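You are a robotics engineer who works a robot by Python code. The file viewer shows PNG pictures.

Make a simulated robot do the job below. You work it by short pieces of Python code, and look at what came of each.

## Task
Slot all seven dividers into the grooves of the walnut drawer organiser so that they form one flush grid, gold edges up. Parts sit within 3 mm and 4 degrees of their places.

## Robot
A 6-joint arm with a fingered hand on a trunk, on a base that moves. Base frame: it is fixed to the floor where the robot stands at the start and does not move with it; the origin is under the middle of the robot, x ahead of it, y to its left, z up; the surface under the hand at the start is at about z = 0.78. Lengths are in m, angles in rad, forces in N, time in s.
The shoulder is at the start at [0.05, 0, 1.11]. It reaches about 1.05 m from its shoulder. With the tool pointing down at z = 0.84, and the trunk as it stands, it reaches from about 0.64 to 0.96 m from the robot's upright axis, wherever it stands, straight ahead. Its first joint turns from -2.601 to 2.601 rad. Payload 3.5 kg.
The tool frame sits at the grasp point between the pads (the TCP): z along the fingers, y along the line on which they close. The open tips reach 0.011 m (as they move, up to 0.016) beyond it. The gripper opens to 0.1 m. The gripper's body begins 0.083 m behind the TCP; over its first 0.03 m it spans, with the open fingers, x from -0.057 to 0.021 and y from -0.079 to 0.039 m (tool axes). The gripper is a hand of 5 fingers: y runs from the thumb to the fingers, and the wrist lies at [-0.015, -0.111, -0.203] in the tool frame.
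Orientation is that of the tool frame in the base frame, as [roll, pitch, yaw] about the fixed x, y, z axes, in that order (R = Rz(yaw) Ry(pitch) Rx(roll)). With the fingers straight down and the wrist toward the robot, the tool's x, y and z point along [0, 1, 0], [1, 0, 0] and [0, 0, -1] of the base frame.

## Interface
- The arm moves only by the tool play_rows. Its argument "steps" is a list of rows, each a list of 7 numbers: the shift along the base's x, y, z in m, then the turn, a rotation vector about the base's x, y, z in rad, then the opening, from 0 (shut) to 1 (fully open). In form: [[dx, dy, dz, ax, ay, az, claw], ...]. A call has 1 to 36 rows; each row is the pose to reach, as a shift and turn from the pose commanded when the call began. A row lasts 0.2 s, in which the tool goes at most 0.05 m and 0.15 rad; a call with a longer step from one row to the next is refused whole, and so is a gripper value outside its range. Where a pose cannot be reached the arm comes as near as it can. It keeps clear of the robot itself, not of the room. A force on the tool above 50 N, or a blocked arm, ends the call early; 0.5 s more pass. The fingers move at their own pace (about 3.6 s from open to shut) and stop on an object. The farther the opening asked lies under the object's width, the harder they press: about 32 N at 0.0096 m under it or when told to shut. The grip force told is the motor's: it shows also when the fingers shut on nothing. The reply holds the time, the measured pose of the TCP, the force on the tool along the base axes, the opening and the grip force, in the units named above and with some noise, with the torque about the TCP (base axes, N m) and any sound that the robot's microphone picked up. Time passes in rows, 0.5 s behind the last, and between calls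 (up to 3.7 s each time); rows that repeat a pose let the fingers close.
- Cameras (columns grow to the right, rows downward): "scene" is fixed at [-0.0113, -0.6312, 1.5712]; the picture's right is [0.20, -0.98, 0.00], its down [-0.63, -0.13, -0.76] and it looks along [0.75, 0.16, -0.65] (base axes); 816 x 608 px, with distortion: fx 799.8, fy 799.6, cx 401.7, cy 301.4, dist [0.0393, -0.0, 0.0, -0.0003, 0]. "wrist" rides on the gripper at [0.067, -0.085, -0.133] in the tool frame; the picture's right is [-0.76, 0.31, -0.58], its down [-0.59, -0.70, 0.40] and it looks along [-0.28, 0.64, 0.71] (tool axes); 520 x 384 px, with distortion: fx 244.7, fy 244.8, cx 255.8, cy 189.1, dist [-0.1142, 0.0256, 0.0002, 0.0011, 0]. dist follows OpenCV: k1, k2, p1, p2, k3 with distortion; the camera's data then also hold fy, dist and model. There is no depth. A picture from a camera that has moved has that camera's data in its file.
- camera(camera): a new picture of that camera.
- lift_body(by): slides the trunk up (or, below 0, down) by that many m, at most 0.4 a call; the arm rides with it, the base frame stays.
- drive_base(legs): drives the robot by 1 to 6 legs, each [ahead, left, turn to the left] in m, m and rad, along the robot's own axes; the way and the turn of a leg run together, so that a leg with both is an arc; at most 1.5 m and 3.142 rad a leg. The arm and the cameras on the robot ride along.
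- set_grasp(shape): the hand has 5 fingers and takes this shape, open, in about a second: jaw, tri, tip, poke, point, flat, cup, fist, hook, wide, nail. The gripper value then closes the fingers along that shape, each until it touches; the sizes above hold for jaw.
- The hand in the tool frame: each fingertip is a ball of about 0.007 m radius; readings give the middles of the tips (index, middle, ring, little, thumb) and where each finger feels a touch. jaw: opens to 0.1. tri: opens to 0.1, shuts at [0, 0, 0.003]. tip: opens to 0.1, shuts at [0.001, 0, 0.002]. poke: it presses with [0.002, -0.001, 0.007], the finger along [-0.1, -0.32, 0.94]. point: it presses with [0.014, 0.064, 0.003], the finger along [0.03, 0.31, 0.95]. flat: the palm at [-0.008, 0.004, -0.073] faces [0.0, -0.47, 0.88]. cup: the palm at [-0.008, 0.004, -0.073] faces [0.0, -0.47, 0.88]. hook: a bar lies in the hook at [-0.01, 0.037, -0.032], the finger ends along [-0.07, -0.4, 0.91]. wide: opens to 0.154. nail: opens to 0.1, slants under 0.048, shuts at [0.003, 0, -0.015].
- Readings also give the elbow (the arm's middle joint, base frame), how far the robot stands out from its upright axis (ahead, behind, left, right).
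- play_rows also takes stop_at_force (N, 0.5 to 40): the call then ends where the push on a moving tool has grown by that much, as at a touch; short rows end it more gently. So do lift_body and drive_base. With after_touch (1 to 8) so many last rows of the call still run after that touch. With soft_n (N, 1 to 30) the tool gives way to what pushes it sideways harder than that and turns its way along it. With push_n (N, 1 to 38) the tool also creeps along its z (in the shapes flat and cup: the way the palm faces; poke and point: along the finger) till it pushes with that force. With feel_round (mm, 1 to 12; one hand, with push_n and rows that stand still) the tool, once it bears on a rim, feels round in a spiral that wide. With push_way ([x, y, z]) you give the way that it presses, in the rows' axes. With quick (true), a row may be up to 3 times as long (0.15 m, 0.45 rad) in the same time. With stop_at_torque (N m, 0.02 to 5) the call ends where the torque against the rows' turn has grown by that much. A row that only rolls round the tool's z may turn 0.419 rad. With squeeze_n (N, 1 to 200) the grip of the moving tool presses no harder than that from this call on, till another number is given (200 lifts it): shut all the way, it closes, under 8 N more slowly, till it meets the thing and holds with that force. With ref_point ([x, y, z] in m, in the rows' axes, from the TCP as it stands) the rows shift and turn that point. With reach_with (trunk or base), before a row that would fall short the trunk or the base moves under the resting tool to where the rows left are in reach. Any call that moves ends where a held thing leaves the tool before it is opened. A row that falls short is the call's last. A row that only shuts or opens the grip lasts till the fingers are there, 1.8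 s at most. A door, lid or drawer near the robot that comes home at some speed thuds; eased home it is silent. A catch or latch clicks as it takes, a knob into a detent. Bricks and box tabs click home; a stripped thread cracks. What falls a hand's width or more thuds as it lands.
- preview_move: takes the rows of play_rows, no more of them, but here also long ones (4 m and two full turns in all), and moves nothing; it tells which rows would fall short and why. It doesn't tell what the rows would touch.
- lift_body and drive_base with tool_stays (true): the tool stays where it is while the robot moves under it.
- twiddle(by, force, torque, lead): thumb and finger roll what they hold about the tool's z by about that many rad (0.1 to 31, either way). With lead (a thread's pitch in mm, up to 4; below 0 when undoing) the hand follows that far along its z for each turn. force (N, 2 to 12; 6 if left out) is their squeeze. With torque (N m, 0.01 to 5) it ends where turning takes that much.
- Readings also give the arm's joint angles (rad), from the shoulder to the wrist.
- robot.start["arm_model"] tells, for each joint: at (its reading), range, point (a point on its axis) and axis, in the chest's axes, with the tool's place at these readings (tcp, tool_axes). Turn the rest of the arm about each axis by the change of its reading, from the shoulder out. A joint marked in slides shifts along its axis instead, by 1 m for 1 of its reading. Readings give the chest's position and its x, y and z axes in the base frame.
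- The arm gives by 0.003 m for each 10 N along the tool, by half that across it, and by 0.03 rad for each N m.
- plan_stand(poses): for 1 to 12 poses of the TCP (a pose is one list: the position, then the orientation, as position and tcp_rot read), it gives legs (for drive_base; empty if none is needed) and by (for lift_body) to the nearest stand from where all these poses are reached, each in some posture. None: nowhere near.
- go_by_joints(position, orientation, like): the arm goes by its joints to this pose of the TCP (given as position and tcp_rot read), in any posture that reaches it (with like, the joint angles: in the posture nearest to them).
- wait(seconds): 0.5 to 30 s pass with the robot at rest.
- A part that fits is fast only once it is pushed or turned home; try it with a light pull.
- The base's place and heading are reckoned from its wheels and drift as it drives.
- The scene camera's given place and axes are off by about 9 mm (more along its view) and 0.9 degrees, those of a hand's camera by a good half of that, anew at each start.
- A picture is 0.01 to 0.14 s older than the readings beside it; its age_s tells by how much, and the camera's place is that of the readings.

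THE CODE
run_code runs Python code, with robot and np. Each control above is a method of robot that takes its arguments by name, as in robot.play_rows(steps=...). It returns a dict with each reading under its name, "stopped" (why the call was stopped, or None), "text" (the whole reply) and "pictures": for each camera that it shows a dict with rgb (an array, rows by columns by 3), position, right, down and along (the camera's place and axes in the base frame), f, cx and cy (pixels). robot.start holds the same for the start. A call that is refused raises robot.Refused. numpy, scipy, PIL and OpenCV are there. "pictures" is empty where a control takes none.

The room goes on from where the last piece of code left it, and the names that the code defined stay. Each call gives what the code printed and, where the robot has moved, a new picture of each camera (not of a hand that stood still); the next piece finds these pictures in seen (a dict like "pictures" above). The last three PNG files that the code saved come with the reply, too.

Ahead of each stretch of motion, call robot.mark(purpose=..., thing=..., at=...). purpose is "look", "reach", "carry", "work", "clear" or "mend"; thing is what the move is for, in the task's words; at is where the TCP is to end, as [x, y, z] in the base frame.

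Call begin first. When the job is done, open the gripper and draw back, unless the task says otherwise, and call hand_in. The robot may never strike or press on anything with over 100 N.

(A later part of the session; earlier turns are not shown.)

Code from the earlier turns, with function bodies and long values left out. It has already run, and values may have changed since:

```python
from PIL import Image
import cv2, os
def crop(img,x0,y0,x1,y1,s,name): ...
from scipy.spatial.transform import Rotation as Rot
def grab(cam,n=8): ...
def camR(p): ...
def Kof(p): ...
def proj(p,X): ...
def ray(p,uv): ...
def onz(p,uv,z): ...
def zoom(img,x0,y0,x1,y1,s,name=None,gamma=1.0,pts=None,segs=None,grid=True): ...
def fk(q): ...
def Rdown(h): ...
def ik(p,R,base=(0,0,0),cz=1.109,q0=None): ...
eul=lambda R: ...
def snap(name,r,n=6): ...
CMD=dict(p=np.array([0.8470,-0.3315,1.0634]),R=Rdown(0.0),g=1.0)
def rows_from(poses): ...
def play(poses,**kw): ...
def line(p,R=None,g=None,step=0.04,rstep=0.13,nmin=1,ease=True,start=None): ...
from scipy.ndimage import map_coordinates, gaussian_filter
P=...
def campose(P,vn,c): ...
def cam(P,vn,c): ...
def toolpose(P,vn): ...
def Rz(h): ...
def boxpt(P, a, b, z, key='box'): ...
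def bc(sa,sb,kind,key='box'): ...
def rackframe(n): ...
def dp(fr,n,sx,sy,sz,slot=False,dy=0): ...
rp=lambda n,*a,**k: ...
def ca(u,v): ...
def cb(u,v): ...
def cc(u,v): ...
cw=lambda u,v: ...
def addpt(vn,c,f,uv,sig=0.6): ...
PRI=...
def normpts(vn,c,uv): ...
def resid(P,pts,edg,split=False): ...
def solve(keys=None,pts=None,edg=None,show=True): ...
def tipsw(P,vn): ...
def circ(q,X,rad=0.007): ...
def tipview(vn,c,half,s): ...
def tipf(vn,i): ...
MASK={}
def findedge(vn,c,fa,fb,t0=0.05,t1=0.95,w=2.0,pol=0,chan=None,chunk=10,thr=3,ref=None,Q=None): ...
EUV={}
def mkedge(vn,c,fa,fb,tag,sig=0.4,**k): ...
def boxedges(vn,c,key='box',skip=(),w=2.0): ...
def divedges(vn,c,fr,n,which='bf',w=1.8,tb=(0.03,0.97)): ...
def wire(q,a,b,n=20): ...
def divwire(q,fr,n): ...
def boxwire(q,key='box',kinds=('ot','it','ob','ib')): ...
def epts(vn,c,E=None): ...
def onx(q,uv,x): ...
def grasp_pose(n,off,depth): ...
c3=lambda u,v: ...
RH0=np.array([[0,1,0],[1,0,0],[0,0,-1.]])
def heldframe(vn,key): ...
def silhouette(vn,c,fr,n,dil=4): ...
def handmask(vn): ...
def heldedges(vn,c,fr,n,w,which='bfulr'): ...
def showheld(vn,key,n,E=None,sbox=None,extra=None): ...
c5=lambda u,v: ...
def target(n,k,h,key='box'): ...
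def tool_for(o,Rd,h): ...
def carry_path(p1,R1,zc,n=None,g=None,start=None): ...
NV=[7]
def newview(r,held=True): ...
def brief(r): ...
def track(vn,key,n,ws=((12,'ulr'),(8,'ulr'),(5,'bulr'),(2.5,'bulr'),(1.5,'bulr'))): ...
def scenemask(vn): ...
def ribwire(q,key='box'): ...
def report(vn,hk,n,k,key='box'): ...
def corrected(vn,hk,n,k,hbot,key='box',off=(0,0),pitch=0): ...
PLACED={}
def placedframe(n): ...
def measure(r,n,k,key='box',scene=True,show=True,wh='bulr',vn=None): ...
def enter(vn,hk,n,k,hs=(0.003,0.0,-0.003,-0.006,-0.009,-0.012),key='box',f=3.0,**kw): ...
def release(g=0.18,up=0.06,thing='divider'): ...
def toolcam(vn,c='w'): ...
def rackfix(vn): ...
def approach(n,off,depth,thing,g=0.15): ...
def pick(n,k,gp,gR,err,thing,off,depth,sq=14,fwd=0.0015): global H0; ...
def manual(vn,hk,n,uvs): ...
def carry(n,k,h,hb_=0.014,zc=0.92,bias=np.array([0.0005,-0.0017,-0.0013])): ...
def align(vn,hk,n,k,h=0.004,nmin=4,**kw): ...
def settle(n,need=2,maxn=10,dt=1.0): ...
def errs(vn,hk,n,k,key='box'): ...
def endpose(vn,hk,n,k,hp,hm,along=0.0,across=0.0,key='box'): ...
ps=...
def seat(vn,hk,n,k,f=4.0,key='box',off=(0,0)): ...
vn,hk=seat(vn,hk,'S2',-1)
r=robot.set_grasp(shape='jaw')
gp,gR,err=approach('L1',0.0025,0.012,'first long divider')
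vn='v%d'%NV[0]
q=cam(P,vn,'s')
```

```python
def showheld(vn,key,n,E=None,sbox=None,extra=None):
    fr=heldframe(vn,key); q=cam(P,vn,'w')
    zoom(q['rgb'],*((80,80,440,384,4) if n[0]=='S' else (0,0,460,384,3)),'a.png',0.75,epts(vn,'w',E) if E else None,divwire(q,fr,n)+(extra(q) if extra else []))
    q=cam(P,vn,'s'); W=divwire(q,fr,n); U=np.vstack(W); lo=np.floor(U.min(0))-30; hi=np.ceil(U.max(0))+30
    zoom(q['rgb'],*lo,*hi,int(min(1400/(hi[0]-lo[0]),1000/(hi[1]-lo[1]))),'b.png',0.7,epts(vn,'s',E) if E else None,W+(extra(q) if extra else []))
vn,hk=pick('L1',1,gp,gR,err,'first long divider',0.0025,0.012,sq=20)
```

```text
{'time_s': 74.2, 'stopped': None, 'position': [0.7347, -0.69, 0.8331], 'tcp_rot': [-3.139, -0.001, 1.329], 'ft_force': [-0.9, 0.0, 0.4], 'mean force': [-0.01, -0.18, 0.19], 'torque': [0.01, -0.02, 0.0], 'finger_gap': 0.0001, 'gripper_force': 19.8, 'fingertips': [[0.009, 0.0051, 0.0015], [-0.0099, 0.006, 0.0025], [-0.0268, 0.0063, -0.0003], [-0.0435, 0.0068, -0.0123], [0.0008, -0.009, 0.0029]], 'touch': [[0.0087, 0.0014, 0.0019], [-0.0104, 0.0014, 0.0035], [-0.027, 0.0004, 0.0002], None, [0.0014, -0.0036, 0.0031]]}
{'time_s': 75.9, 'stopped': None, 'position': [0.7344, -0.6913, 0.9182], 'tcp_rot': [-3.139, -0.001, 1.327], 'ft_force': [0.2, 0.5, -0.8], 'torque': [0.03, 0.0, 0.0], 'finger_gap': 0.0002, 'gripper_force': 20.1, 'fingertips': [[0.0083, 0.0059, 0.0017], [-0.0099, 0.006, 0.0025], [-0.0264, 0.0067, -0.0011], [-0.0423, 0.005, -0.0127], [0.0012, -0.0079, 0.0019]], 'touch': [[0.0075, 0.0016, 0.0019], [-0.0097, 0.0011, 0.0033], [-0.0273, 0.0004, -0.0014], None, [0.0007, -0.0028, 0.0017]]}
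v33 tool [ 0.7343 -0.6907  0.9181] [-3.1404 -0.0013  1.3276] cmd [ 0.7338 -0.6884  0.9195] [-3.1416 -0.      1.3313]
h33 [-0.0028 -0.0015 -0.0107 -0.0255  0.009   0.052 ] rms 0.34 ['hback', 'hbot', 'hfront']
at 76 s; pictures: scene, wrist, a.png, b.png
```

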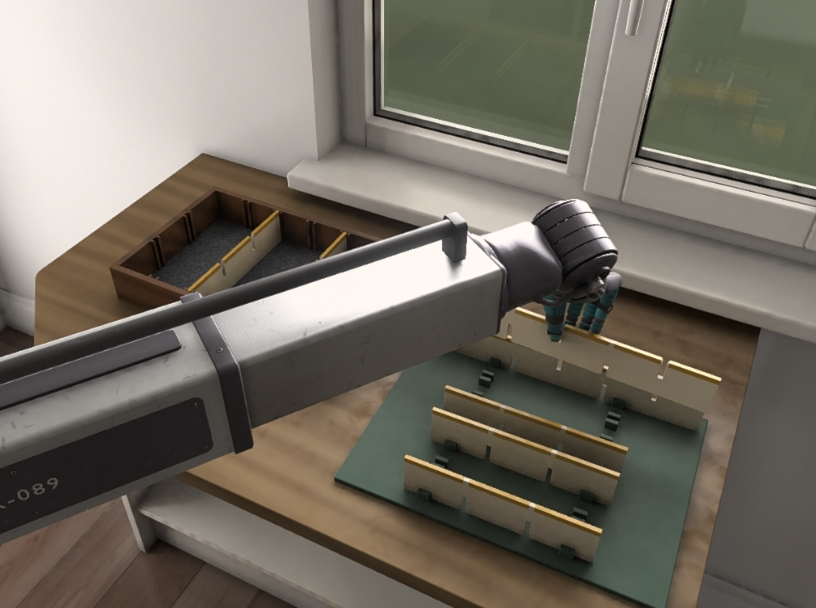

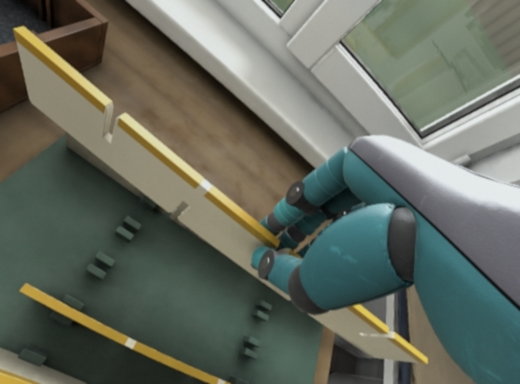

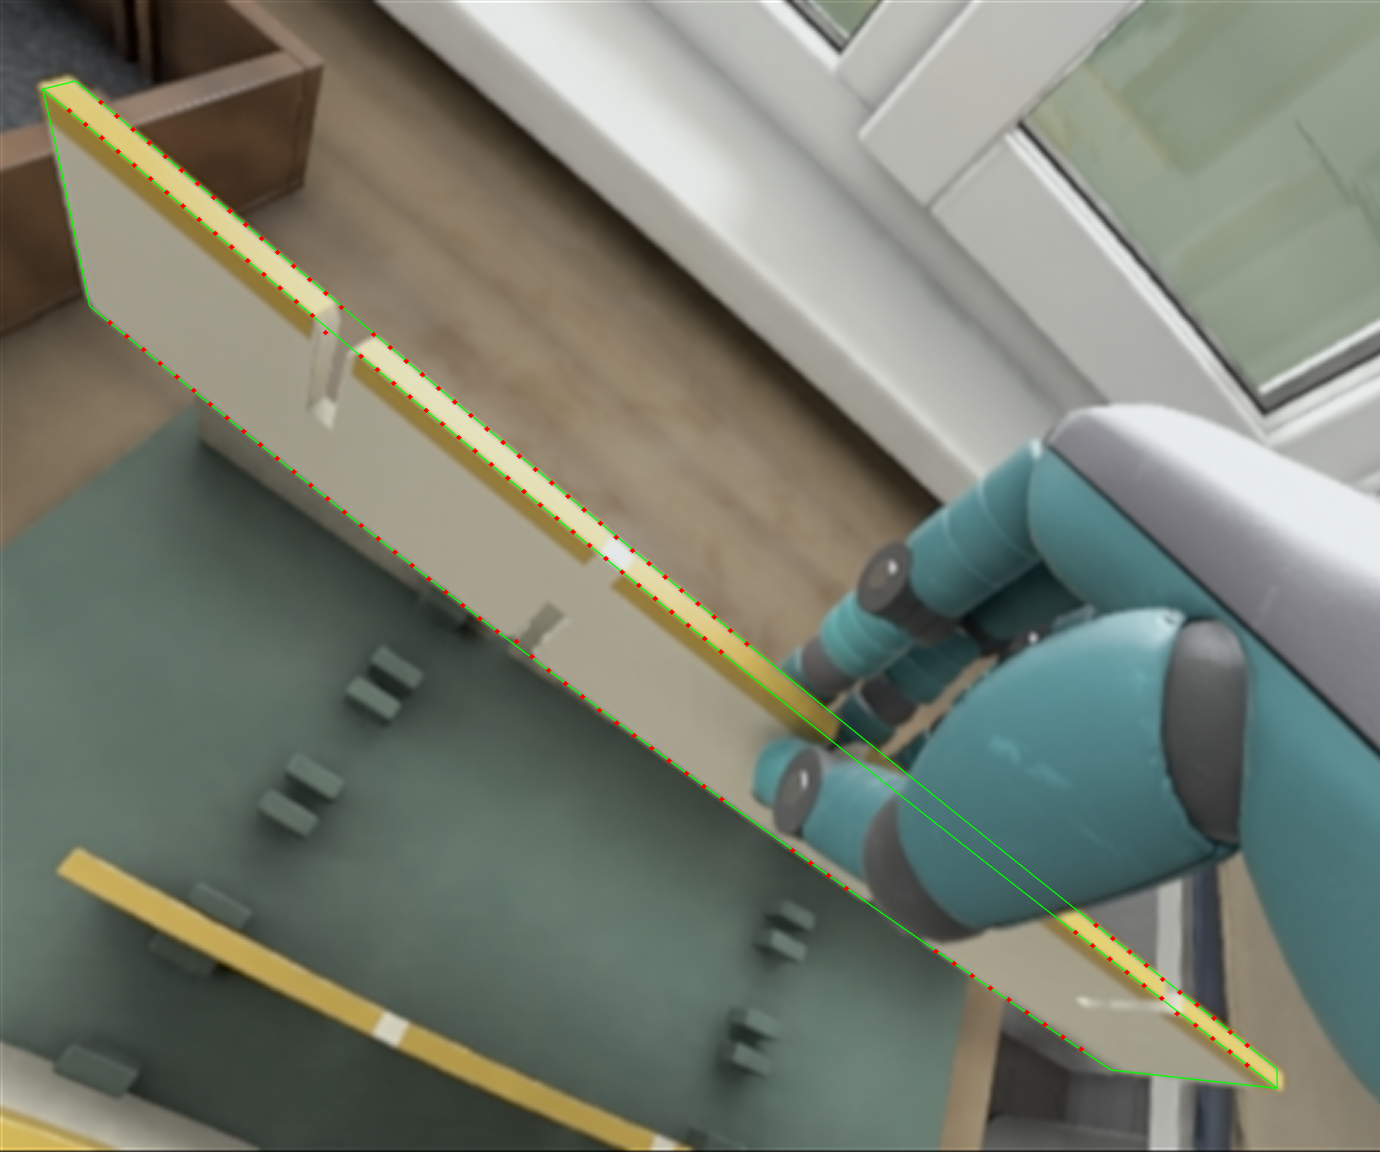

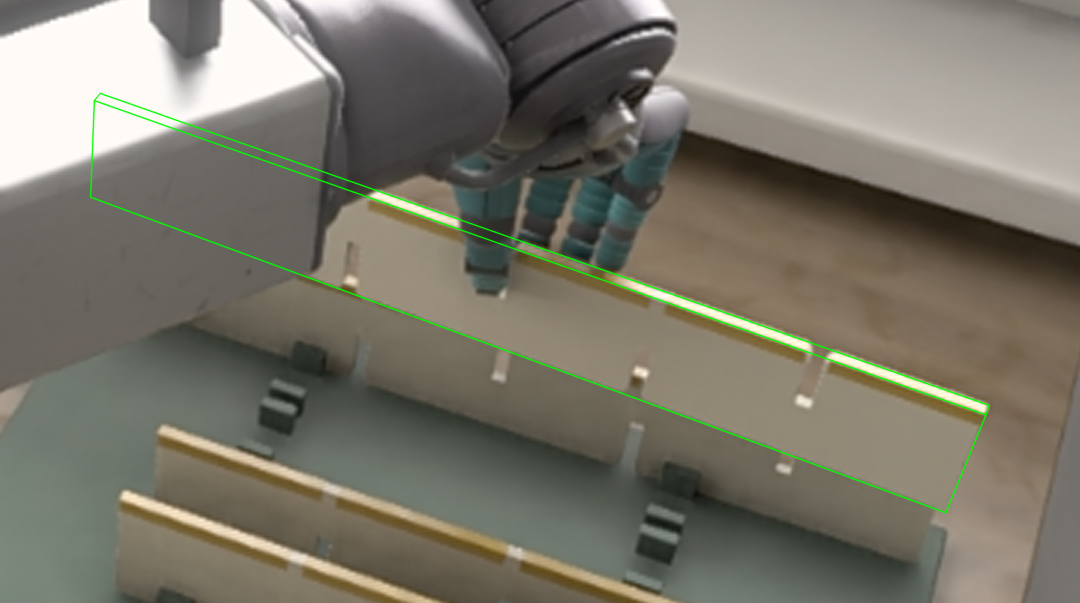

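```python
fr=heldframe(vn,hk)
for w in (4,2.5,1.5):
    E=heldedges(vn,'w',fr,'L1',w,'bfulr'); print([(e[6],len(x),(x.mean()*e[5]).round(2)) for e,x in zip(E,resid(P,[],E,True))])
    solve([hk],[],E)
print([(e[6],len(x),(x.mean()*e[5]).round(2)) for e,x in zip(E,resid(P,[],E,True))])
q=cam(P,vn,'w'); Image.fromarray(np.hstack([zoom(q['rgb'],0,15,70,115,9,None,.8,epts(vn,'w',E),divwire(q,fr,'L1')),zoom(q['rgb'],345,284,440,384,9,None,.8,epts(vn,'w',E),divwire(q,fr,'L1'))])).save('a.png')
```

```text
[('hback', 37, np.float64(0.05)), ('hfront', 38, np.float64(-0.08)), ('hbot', 35, np.float64(0.0)), ('hback', 11, np.float64(-0.01)), ('hfront', 12, np.float64(0.12)), ('hbot', 16, np.float64(-0.03)), ('hendl', 8, np.float64(1.01)), ('htipl', 1, np.float64(2.41)), ('hendr', 5, np.float64(-1.0)), ('htipr', 1, np.float64(-2.24))]
rms 0.36681878805500223
h33 [-0.003  -0.0024 -0.012  -0.0309  0.0087  0.0522] +- [0.0008 0.0002 0.0003 0.0021 0.0029 0.0019]
[('hback', 38, np.float64(0.16)), ('hfront', 39, np.float64(-0.05)), ('hbot', 35, np.float64(0.02)), ('hback', 11, np.float64(0.02)), ('hfront', 12, np.float64(0.01)), ('hbot', 14, np.float64(-0.06)), ('hendl', 8, np.float64(-0.04)), ('htipl', 1, np.float64(0.22)), ('hendr', 5, np.float64(-0.03)), ('htipr', 1, np.float64(-0.31))]
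rms 0.40013713803422224
h33 [-0.003  -0.0024 -0.012  -0.031   0.0084  0.0523] +- [0.0008 0.0002 0.0003 0.0021 0.0029 0.0018]
[('hback', 38, np.float64(0.14)), ('hfront', 38, np.float64(-0.13)), ('hbot', 35, np.float64(0.02)), ('hback', 11, np.float64(0.04)), ('hfront', 12, np.float64(0.03)), ('hbot', 14, np.float64(-0.06)), ('hendl', 8, np.float64(-0.03)), ('htipl', 1, np.float64(0.26)), ('hendr', 5, np.float64(-0.02)), ('htipr', 1, np.float64(-0.23))]
rms 0.349872888708674
h33 [-0.003  -0.0024 -0.012  -0.0309  0.0084  0.0523] +- [0.0008 0.0002 0.0003 0.0021 0.0029 0.0018]
[('hback', 38, np.float64(0.16)), ('hfront', 38, np.float64(-0.11)), ('hbot', 35, np.float64(0.02)), ('hback', 11, np.float64(0.04)), ('hfront', 12, np.float64(0.03)), ('hbot', 14, np.float64(-0.06)), ('hendl', 8, np.float64(-0.03)), ('htipl', 1, np.float64(0.24)), ('hendr', 5, np.float64(-0.01)), ('htipr', 1, np.float64(-0.23))]
at 76 s; pictures: a.png
```

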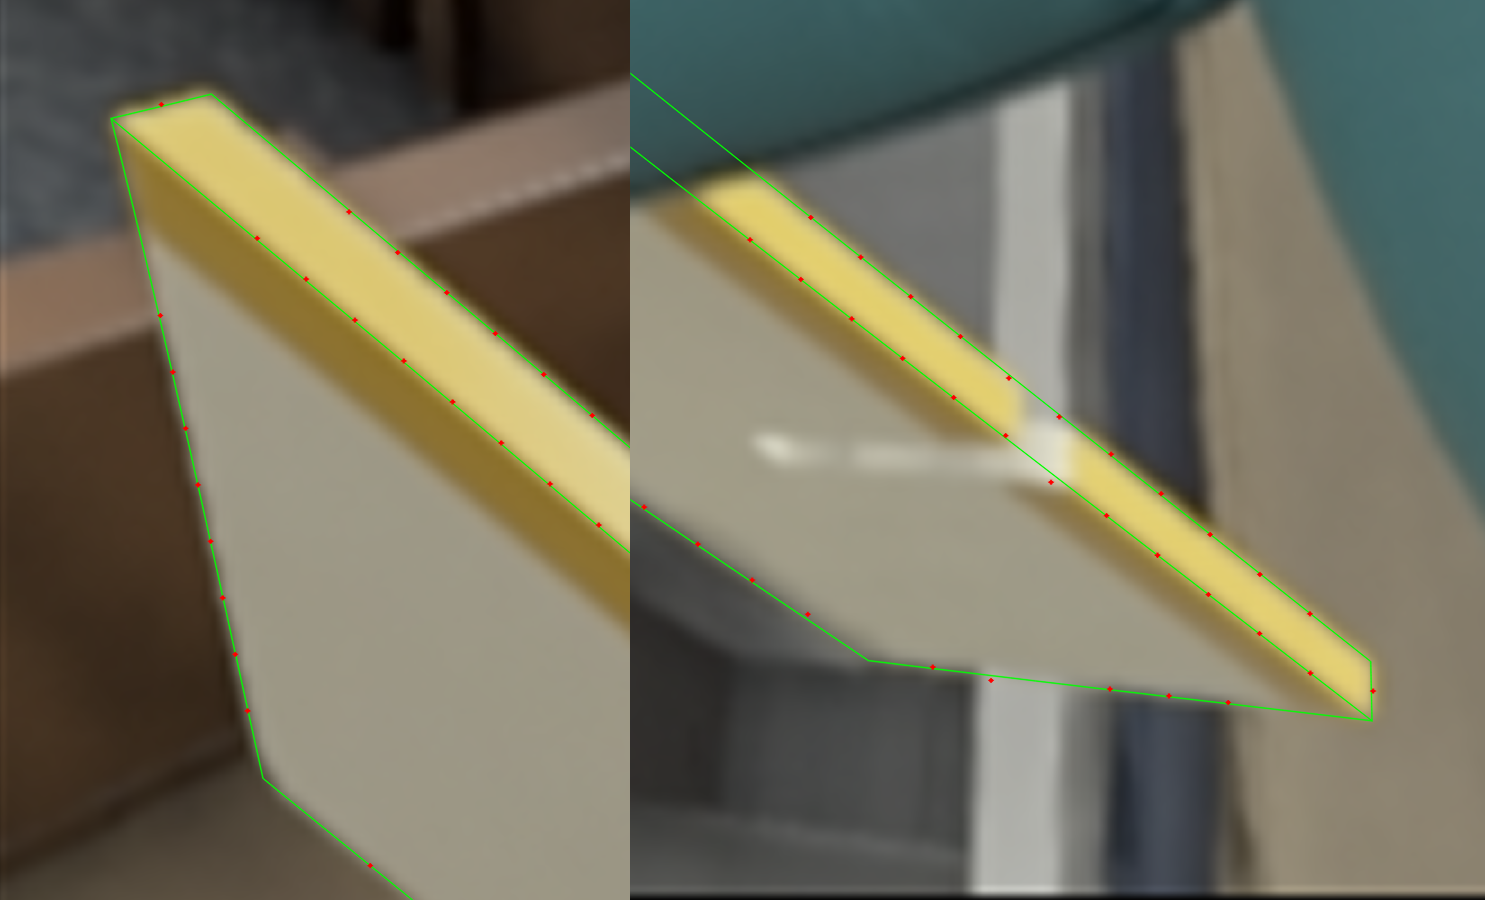

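```python
def markedge(vn,c,fr,n,sy):
    q=cam(P,vn,c); dy=np.arange(-0.011,0.0111,0.00025)
    X=np.array([[dp(fr,n,sx,sy,0,True,d)(P) for d in dy] for sx in (-.3,0,.3)]); uv=proj(q,X.reshape(-1,3)).reshape(3,-1,2)
    H,W=q['rgb'].shape[:2]
    if uv.min()<2 or uv[...,0].max()>W-3 or uv[...,1].max()>H-3 or MASK[vn,c][uv[1,:,1].astype(int),uv[1,:,0].astype(int)].any(): return []
    pr=cv2.remap(q['rgb'].astype(np.float32),uv[...,0].astype(np.float32),uv[...,1].astype(np.float32),cv2.INTER_CUBIC).mean(0)[:,2]
    pr=pr-np.interp(dy,[dy[4],dy[-5]],[pr[:9].mean(),pr[-9:].mean()])
    if pr.max()<15: return []
    wt=np.clip(pr-0.3*pr.max(),0,0.4*pr.max()); d0=(wt*dy).sum()/wt.sum()
    u=proj(q,dp(fr,n,0,sy,0,True,d0)(P)); e=(vn,c,dp(fr,n,1,sy,0,True),dp(fr,n,-1,sy,0,True),normpts(vn,c,u),0.15,'mark%d'%sy); EUV[id(e[4])]=u; return [e]
_heldedges=heldedges
def heldedges(vn,c,fr,n,w,which='bfulr'):
    E=_heldedges(vn,c,fr,n,w,which)
    if w<=3 and n not in('S2','S5'): E+=markedge(vn,c,fr,n,1)+markedge(vn,c,fr,n,-1)
    return E
def track(vn,key,n,ws=None,quiet=False):
    fr=heldframe(vn,key); MASK[vn,'w']=handmask(vn); h0=P[key].copy()
    # coarse search over the three angles about the pinch
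    q=toolcam(vn); im=gaussian_filter(q['rgb'],(1,1,0)).astype(np.float32); lum=im.mean(2); gold=(im@np.array([.8,.5,-.9])).astype(np.float32)
    hl=P['ddim'][0 if n[0]=='S' else 1]; H=P['ddim'][2]; t=P['ddim'][3]/2; ys=np.linspace(-.95,.95,30)*hl; zs=np.linspace(-.3,-.9,5)*H
    def L(x,y,z): return np.stack(np.broadcast_arrays(x,y,z),-1)
    sets=[(L(0,ys,0),L(t+.003,ys,0),gold,1),(L(-t,ys,-.003),L(-t,ys,-.014),gold,1),(L(-t,ys,-H+.006),L(-t,ys,-H-.007),lum,1)]+[(L(-t,s*(hl-.003),zs),L(-t,s*(hl+.003),zs),lum,2) for s in (1,-1)]
    piv=np.array([0,-.002,.003]); R0=Rot.from_rotvec(h0[3:]).as_matrix(); l0=R0.T@(h0[:3]-piv); free=1-MASK[vn,'w'].astype(np.float32)
    allp=np.vstack([np.vstack(s[:2]) for s in sets])@RH0.T
    def score(rv):
        Rm=Rot.from_rotvec(rv).as_matrix(); X=piv+np.einsum('kij,nj->kni',Rm,allp+l0); uv=proj(q,X.reshape(-1,3)).reshape(len(rv),-1,2).astype(np.float32); S=0; i=0
        for a,b,img,wt in sets:
            m=len(a); f=lambda I,u:cv2.remap(I,np.ascontiguousarray(u[...,0]),np.ascontiguousarray(u[...,1]),cv2.INTER_LINEAR)
            S=S+wt*(np.tanh((f(img,uv[:,i:i+m])-f(img,uv[:,i+m:i+2*m]))/40)*f(free,uv[:,i:i+m])*f(free,uv[:,i+m:i+2*m])).sum(1); i+=2*m
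        return S
    G=np.stack(np.meshgrid(np.arange(-.12,.121,.03),np.arange(-.14,.141,.0125),np.arange(-.2,.25,.01)),-1).reshape(-1,3)+h0[3:]
    rv=G[np.argmax(score(G))]; h0=np.r_[piv+Rot.from_rotvec(rv).as_matrix()@l0,rv]; P[key]=h0.copy()
    for w in (4,3,2.5,1.5):
        PRI[key]=(h0,np.array([.002,.001,.001,.03,.03,.03])*(1 if w>3 else 3))
        E=heldedges(vn,'w',fr,n,w,'bulr'); solve([key],[],E,False)
    del PRI[key]
    if not quiet: print(key,P[key],'rms',np.sqrt(np.mean(resid(P,[],E)**2)).round(2),sorted(set(e[6] for e in E)))
    return E
hkeep=P[hk].copy(); P[hk]=H0.copy(); E=track(vn,hk,'L1')
assert np.abs(P[hk]-hkeep).max()<0.01
robot.mark(purpose='carry',thing='first long divider',at=list(target('L1',-1,-0.012)[0]))
h=P[hk].copy(); h[5]=0.11
r=carry('L1',-1,h,hb_=0.018,zc=0.925); vn,hk=measure(r,'L1',-1)
```

```text
h33 [-0.0034 -0.0025 -0.0121 -0.0326  0.0098  0.0513] rms 0.39 ['hback', 'hbot', 'hendl', 'hendr', 'htipl', 'htipr', 'mark1']
{'time_s': 80.3, 'stopped': None, 'position': [0.8489, -0.2589, 0.9034], 'tcp_rot': [-3.111, 0.006, 1.41], 'ft_force': [-0.2, 0.1, -1.3], 'torque': [0.01, 0.03, 0.01], 'finger_gap': 0.0001, 'gripper_force': 20.2, 'fingertips': [[0.0067, 0.0056, 0.002], [-0.0109, 0.0049, 0.0027], [-0.0272, 0.0038, 0.0001], [-0.0423, 0.005, -0.0127], [-0.0012, -0.0081, 0.0024]], 'touch': [[0.0078, 0.0018, 0.001], [-0.01, -0.0005, 0.0033], [-0.027, -0.0014, 0.0004], None, [-0.0013, -0.0036, 0.002]]}
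v34 tool [ 0.8473 -0.2581  0.9035] [-3.1102  0.0057  1.4111] cmd [ 0.8467 -0.2563  0.9066] [-3.1085  0.008   1.4084]
h34 [-0.0022 -0.0023 -0.0119 -0.0036  0.0241  0.1089] rms 0.41 ['hback', 'hbot', 'hendl', 'hendr', 'htipl', 'htipr', 'mark1']
d [ 0.0005  0.0002  0.0003  0.0004 -0.0014  0.0004] h [-0.0022 -0.0023 -0.0119 -0.0033  0.0241  0.1088] rms [np.float64(0.45), np.float64(0.41), np.float64(0.39)]
true-cmd [ 1.3 -1.5 -2.8] [ 0.0025 -0.0034  0.0031]
+end bottom (across,along,height) mm [-1.5  2.4 19.2]  top [ 0.   1.5 74.9]
-end bottom (across,along,height) mm [-0.1  2.5 13.3]  top [ 1.4  1.6 69. ]
at 80 s; pictures: scene, wrist, a.png, b.png
```

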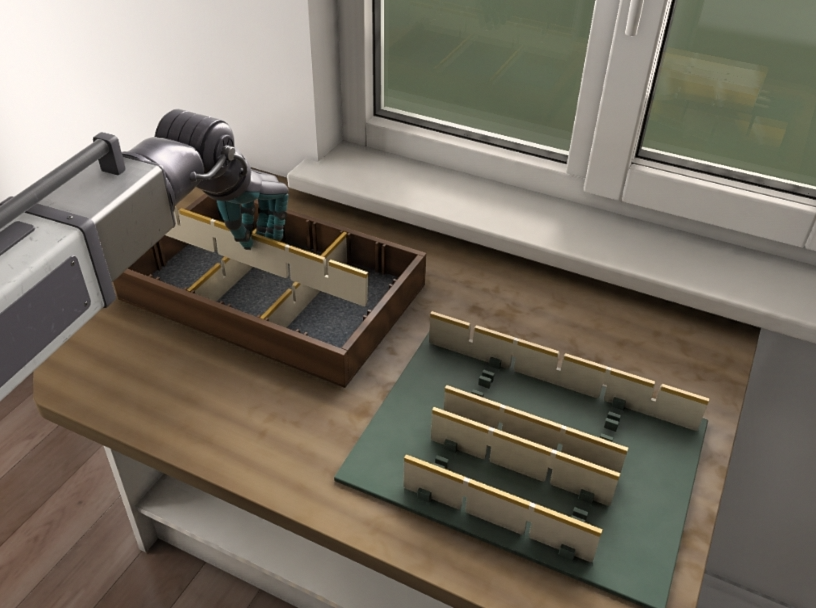

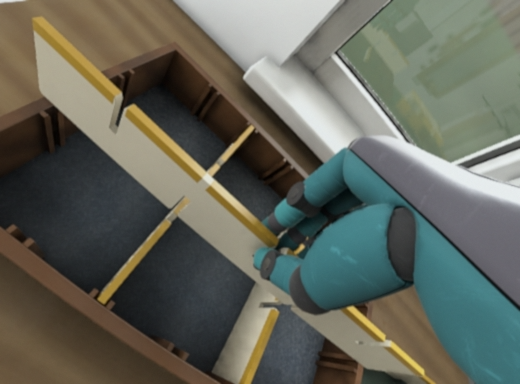

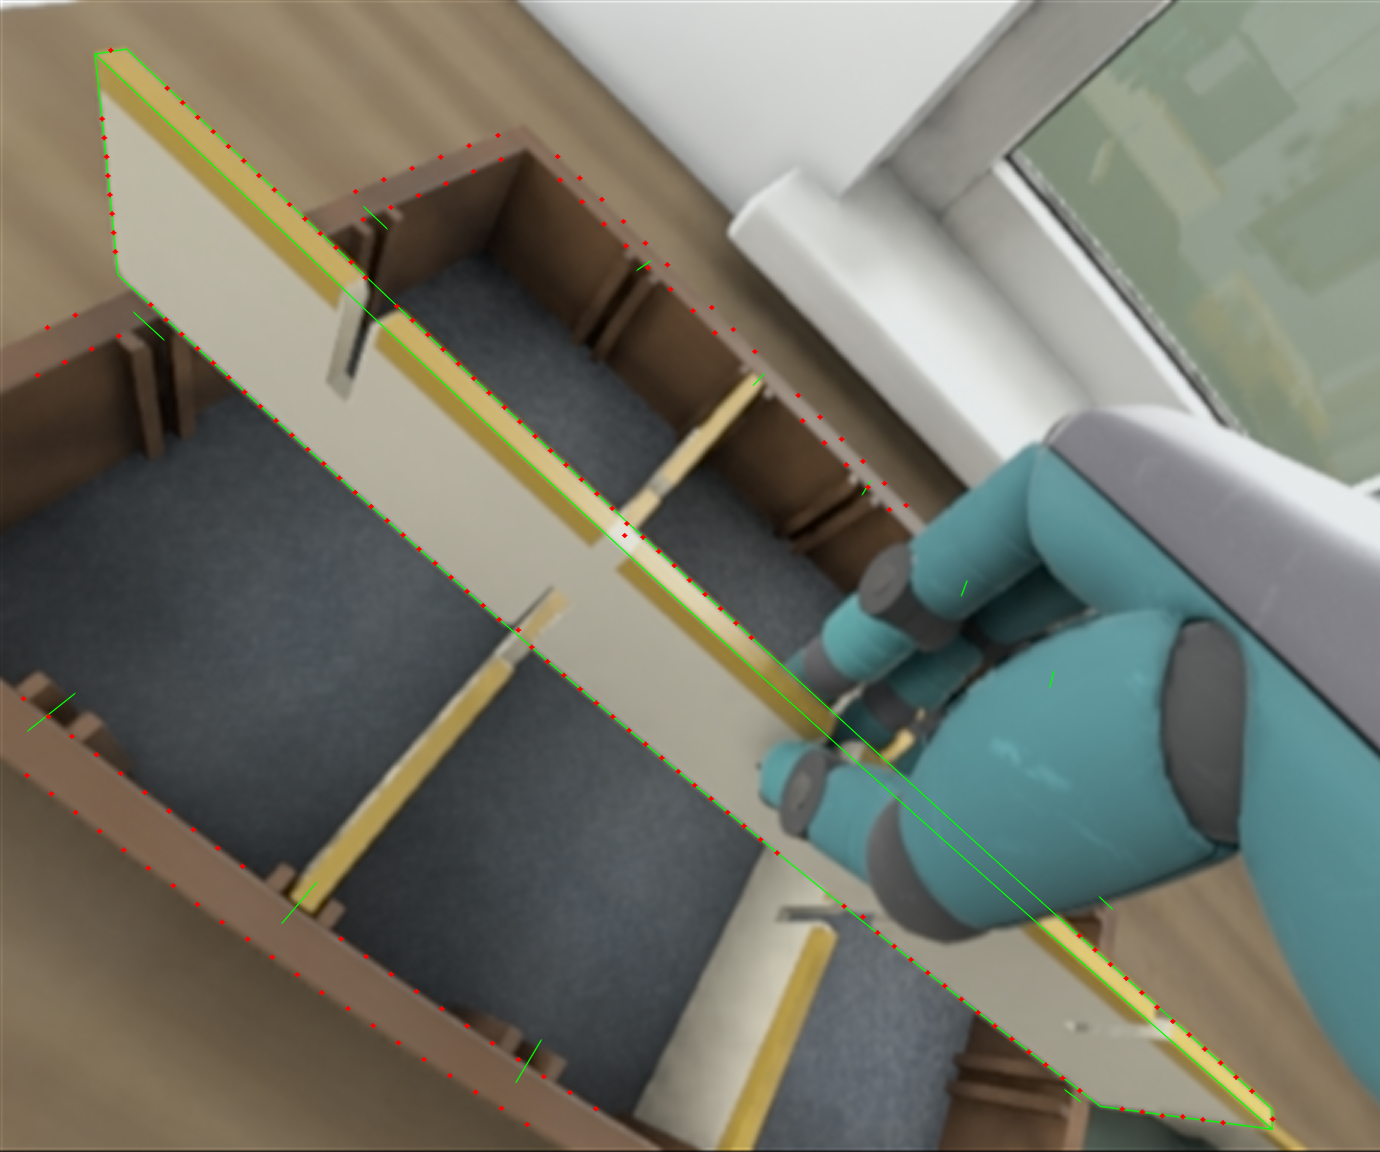

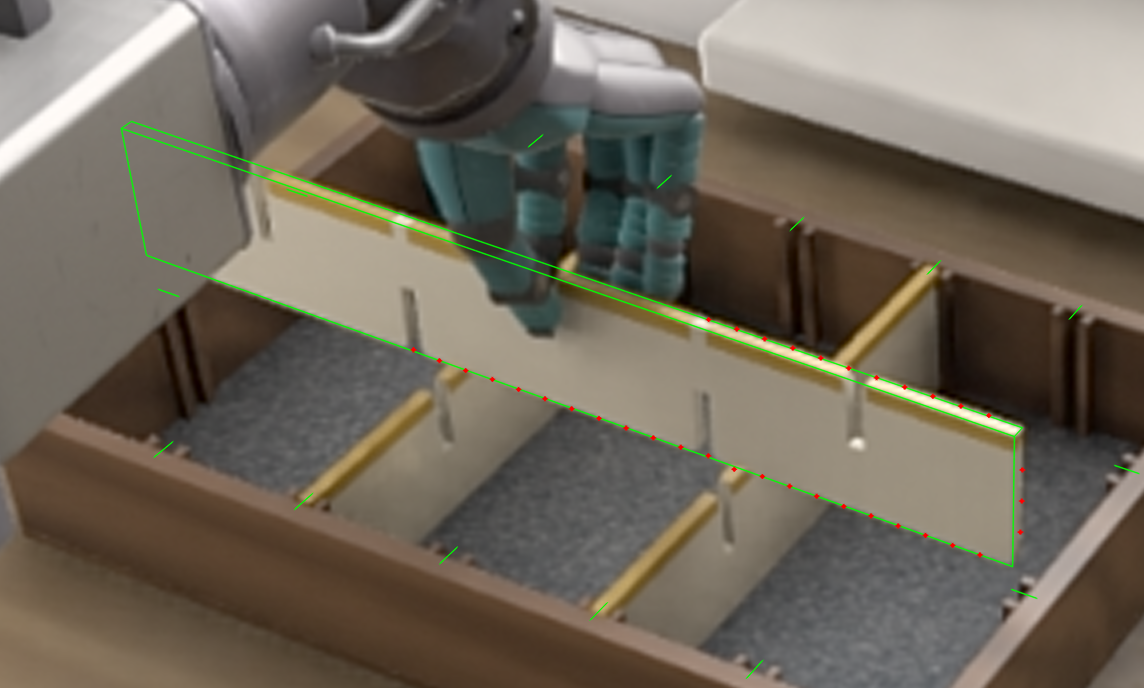

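```python
ps=[endpose(vn,hk,'L1',-1,hp,hm,0.0012) for hp,hm in ((.013,.006),(.010,.002),(.008,-.003),(.006,-.007))]
r=play(ps); brief(r); vn,hk=measure(r,'L1',-1)
```

```text
{'time_s': 81.5, 'stopped': None, 'position': [0.8459, -0.2595, 0.8888], 'tcp_rot': [-3.134, -0.001, 1.402], 'ft_force': [-0.8, 0.0, 0.1], 'torque': [0.01, 0.01, 0.04], 'finger_gap': 0.0002, 'gripper_force': 20.3, 'fingertips': [[0.0067, 0.0056, 0.002], [-0.0108, 0.005, 0.0028], [-0.0276, 0.0028, -0.0004], [-0.0423, 0.005, -0.0127], [0.0005, -0.0076, 0.002]], 'touch': [[0.0078, 0.0014, 0.002], [-0.0087, -0.0001, 0.0037], [-0.026, -0.0021, 0.0002], None, [-0.0002, -0.0043, 0.0018]]}
v35 tool [ 0.8448 -0.2607  0.8884] [-3.1361 -0.0031  1.4029] cmd [ 0.8458 -0.2582  0.8899] [-3.1378 -0.0082  1.4039]
h35 [-0.0018 -0.0026 -0.0118 -0.0207  0.0213  0.1119] rms 0.42 ['hback', 'hbot', 'hendl', 'hendr', 'htipl', 'htipr', 'mark1']
d [ 0.0015  0.0009 -0.0001 -0.0011 -0.0015 -0.0004] h [-0.0018 -0.0026 -0.0118 -0.0204  0.0214  0.1119] rms [np.float64(0.68), np.float64(0.42), np.float64(0.37)]
true-cmd [ 0.6 -1.7 -1.4] [-0.0058  0.0011 -0.0014]
+end bottom (across,along,height) mm [1.4 0.7 5.3]  top [ 0.6 -0.7 61. ]
-end bottom (across,along,height) mm [-1.4  0.8 -3.7]  top [-2.2 -0.6 52. ]
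at 82 s; pictures: scene, wrist, a.png, b.png
```

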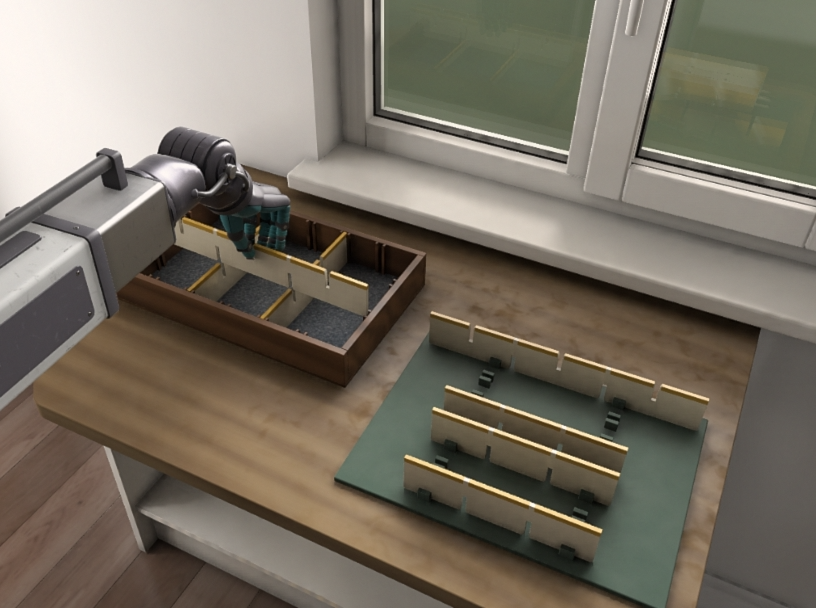

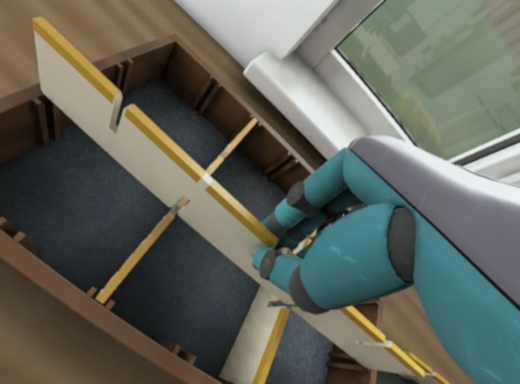

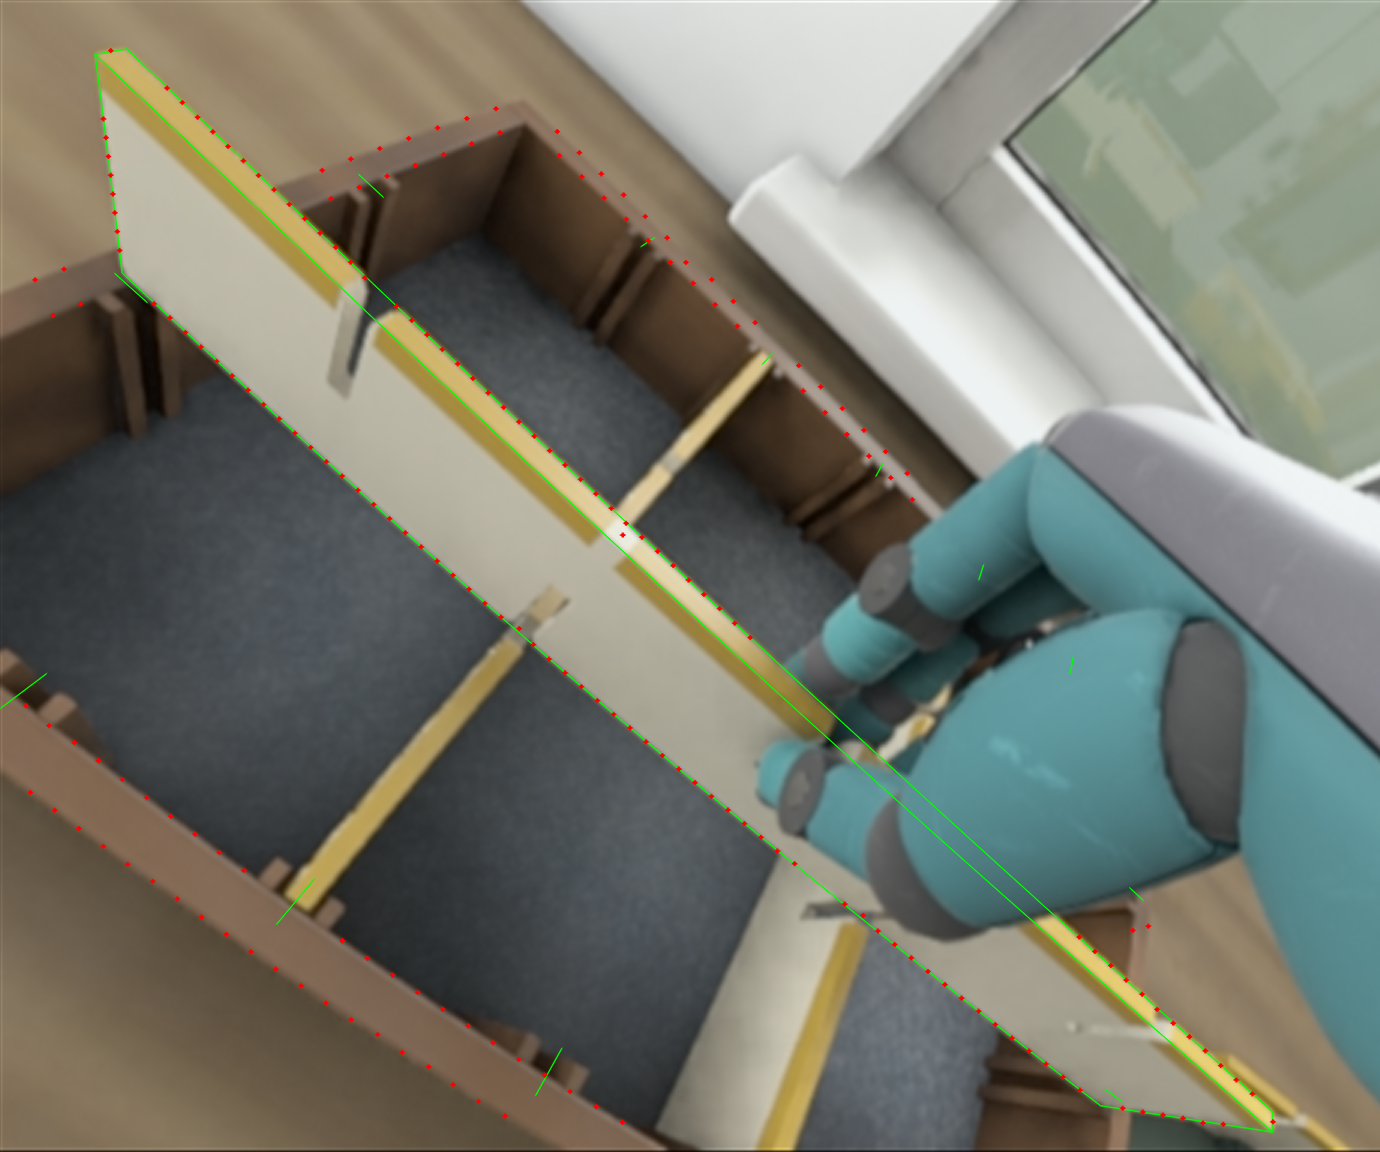

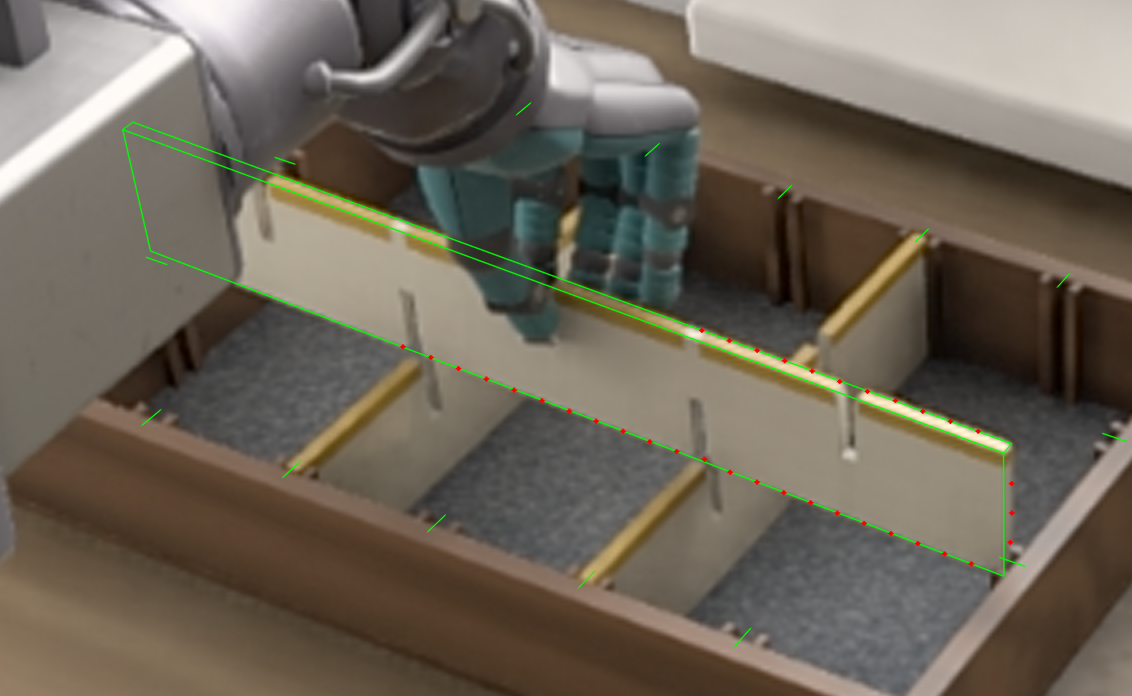

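```python
ps=[endpose(vn,hk,'L1',-1,hp,hm,al) for hp,hm,al in ((.002,-.006,-.0003),(-.002,-.008,-.0003),(-.008,-.010,-.0002),(-.014,-.014,0))]
r=play(ps,stop_at_force=4); brief(r); vn,hk=measure(r,'L1',-1)
```

```text
{'time_s': 82.8, 'stopped': None, 'position': [0.8468, -0.2598, 0.8741], 'tcp_rot': [-3.124, 0.012, 1.411], 'ft_force': [0.1, -1.0, 0.0], 'torque': [0.03, -0.02, 0.04], 'finger_gap': 0.0006, 'gripper_force': 19.5, 'fingertips': [[0.0067, 0.0056, 0.002], [-0.0108, 0.005, 0.0028], [-0.0275, 0.0031, 0.0001], [-0.0423, 0.005, -0.0127], [0.0005, -0.0076, 0.002]], 'touch': [[0.0086, 0.0011, 0.0019], [-0.0091, -0.0002, 0.0023], [-0.0267, -0.0024, -0.0004], None, [-0.0003, -0.0035, 0.0024]]}
v36 tool [ 0.8472 -0.261   0.8742] [-3.1219  0.0124  1.4104] cmd [ 0.8465 -0.258   0.8751] [-3.1201  0.0143  1.4117]
h36 [-0.0019 -0.0026 -0.0118 -0.0226  0.0383  0.1158] rms 0.48 ['hback', 'hbot', 'hendl', 'hendr', 'htipl', 'htipr', 'mark1']
d [-0.0003  0.0013 -0.0007 -0.0011 -0.0017  0.0014] h [-0.0019 -0.0026 -0.0118 -0.0221  0.0386  0.1159] rms [np.float64(0.73), np.float64(0.48), np.float64(1.03)]
true-cmd [ 0.7 -1.7 -1.4] [ 0.0005 -0.0038  0.0001]
+end bottom (across,along,height) mm [ 0.7  1.2 -9.5]  top [ 0.5 -0.2 46.2]
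-end bottom (across,along,height) mm [ -0.2   1.3 -18.6]  top [-0.5 -0.1 37.1]
at 83 s; pictures: scene, wrist, a.png, b.png
```

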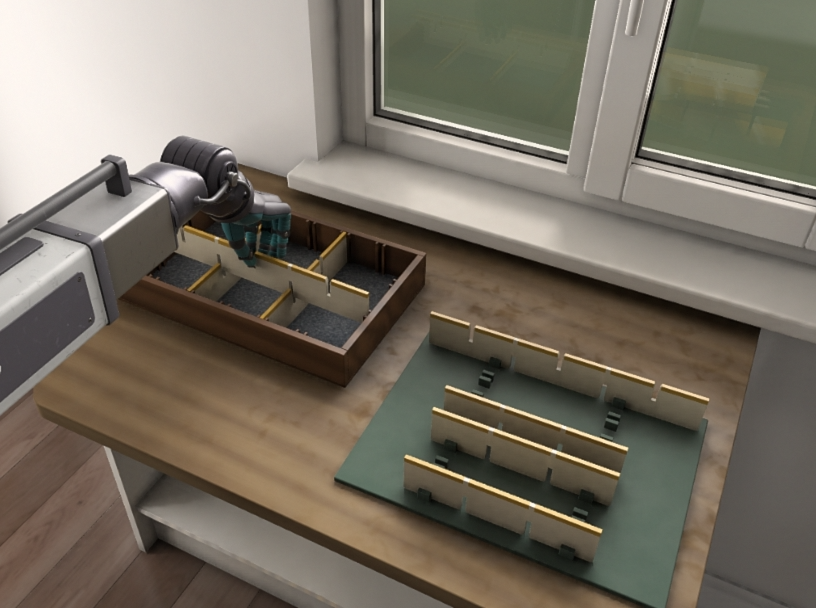

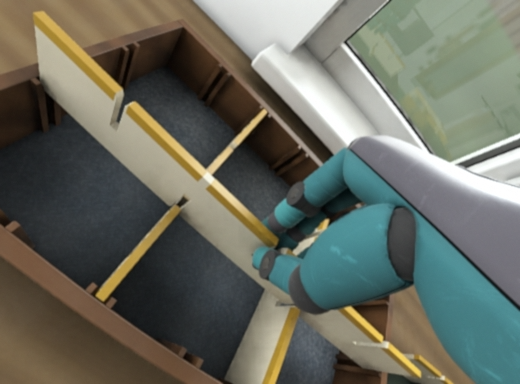

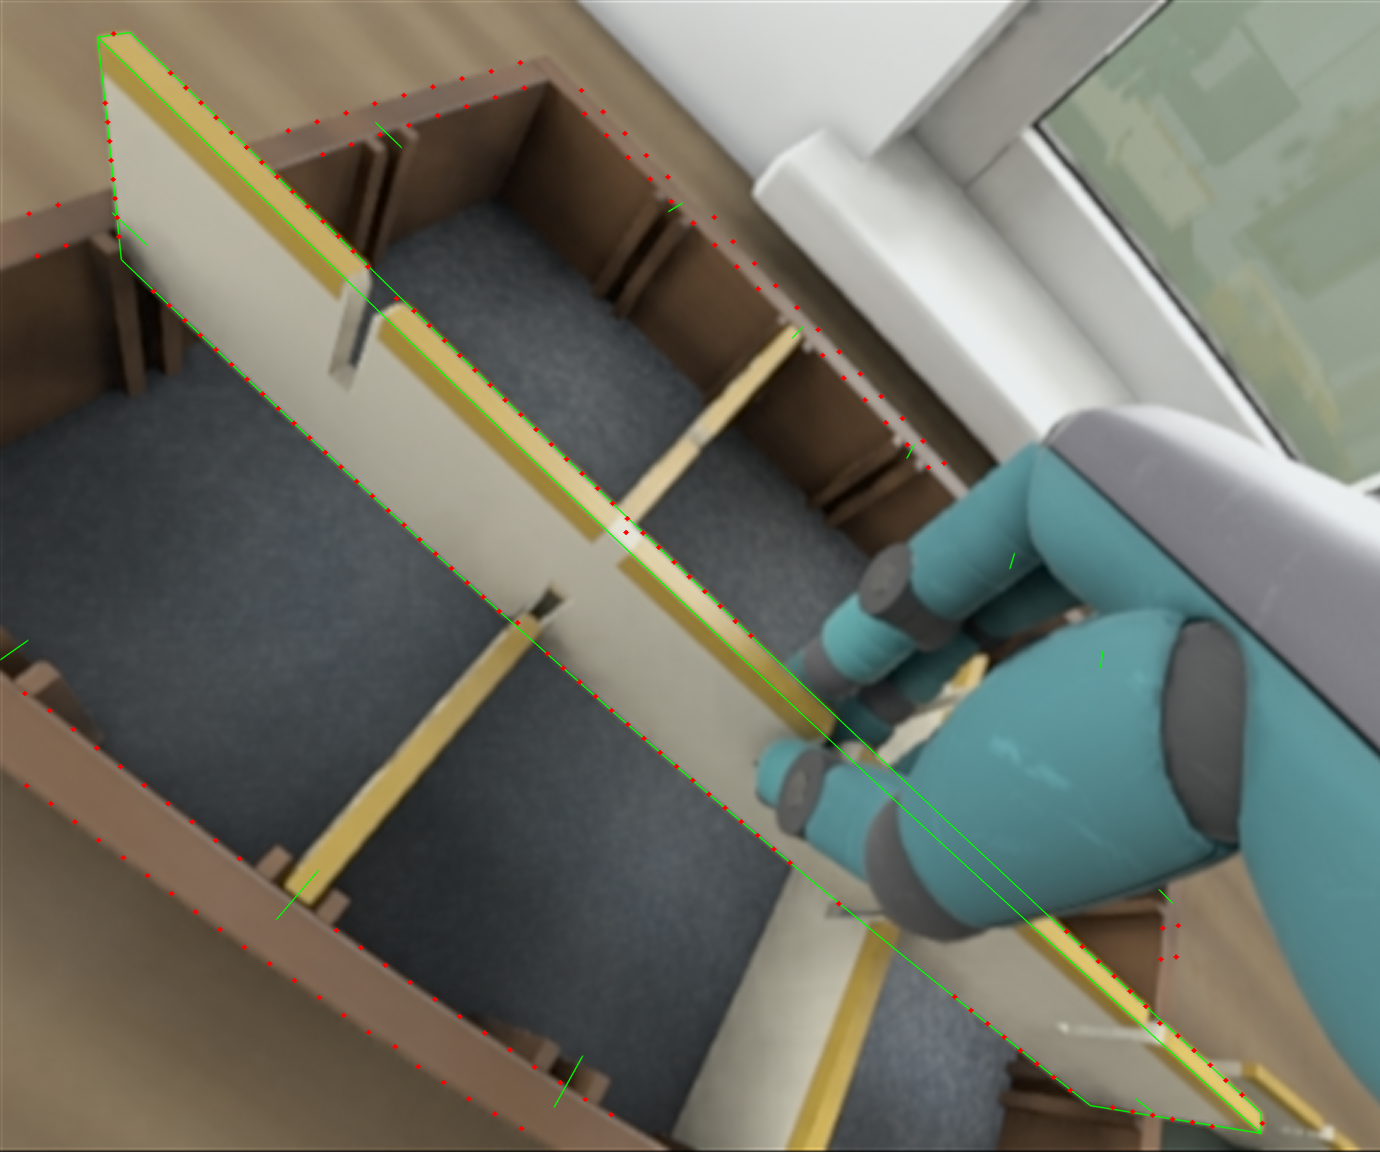

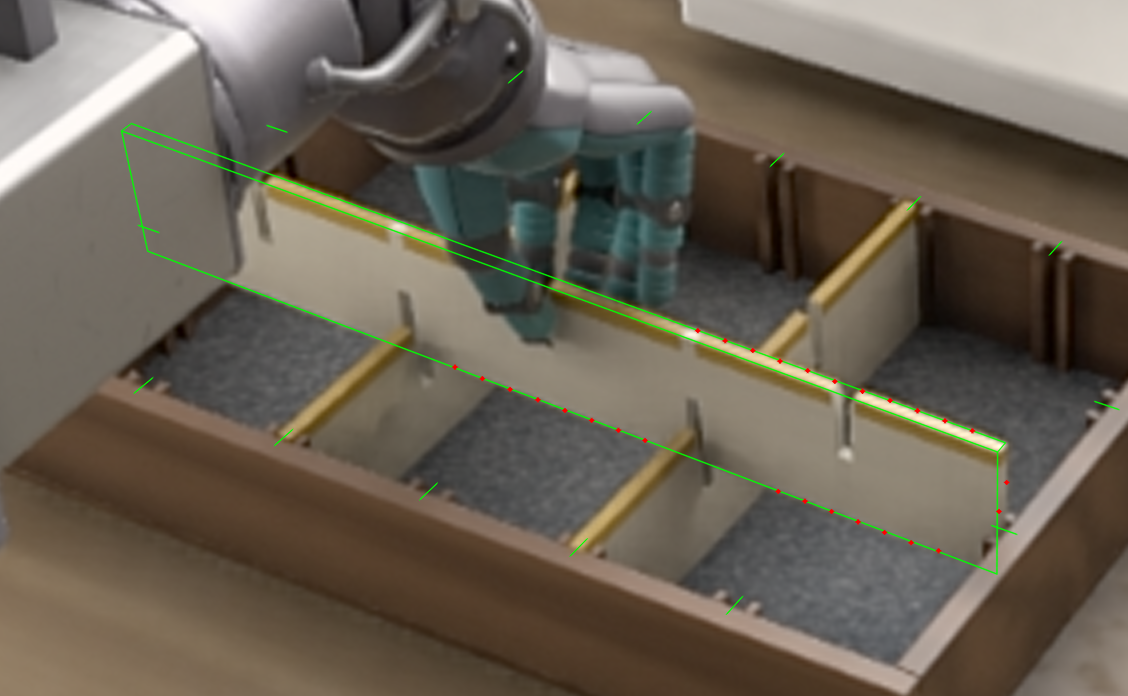

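```python
vn,hk=seat(vn,hk,'L1',-1,f=5.0)
```

```text
STOPPED stopped in row 9: the force on the tool changed by as much as was asked; the commanded pose now lies on the row's line, as far along as the tool got
{'time_s': 85.7, 'stopped': "stopped in row 9: the force on the tool changed by as much as was asked; the commanded pose now lies on the row's line, as far along as the tool got", 'position': [0.848, -0.2596, 0.8337], 'tcp_rot': [-3.114, 0.036, 1.416], 'ft_force': [-0.6, -1.9, -0.3], 'torque': [-0.05, -0.01, 0.03], 'finger_gap': 0.0009, 'gripper_force': 19.9, 'fingertips': [[0.0035, 0.0048, 0.0008], [-0.0105, 0.0043, 0.0015], [-0.0267, 0.0018, -0.0006], [-0.0423, 0.005, -0.0127], [-0.0005, -0.0092, 0.0028]], 'touch': [[0.0039, 0.0003, 0.0009], [-0.0097, -0.0017, 0.0023], [-0.0272, -0.0031, 0.0], None, [0.0003, -0.0037, 0.0022]]}
>> ["stopped in row 9: the force on the tool changed by as much as was asked; the commanded pose now lies on the row's line, as far along as the tool got"]
v37 tool [ 0.848  -0.2587  0.8335] [-3.1129  0.0338  1.4143] cmd [ 0.8464 -0.2582  0.8345] [-3.1136  0.0383  1.4145]
+end bottom (across,along,height) mm [  0.4   1.4 -53.6]  top [0.7 1.3 2.1]
-end bottom (across,along,height) mm [  0.2   1.4 -54.7]  top [0.5 1.3 1. ]
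at 86 s; pictures: scene, wrist, a.png, b.png
```

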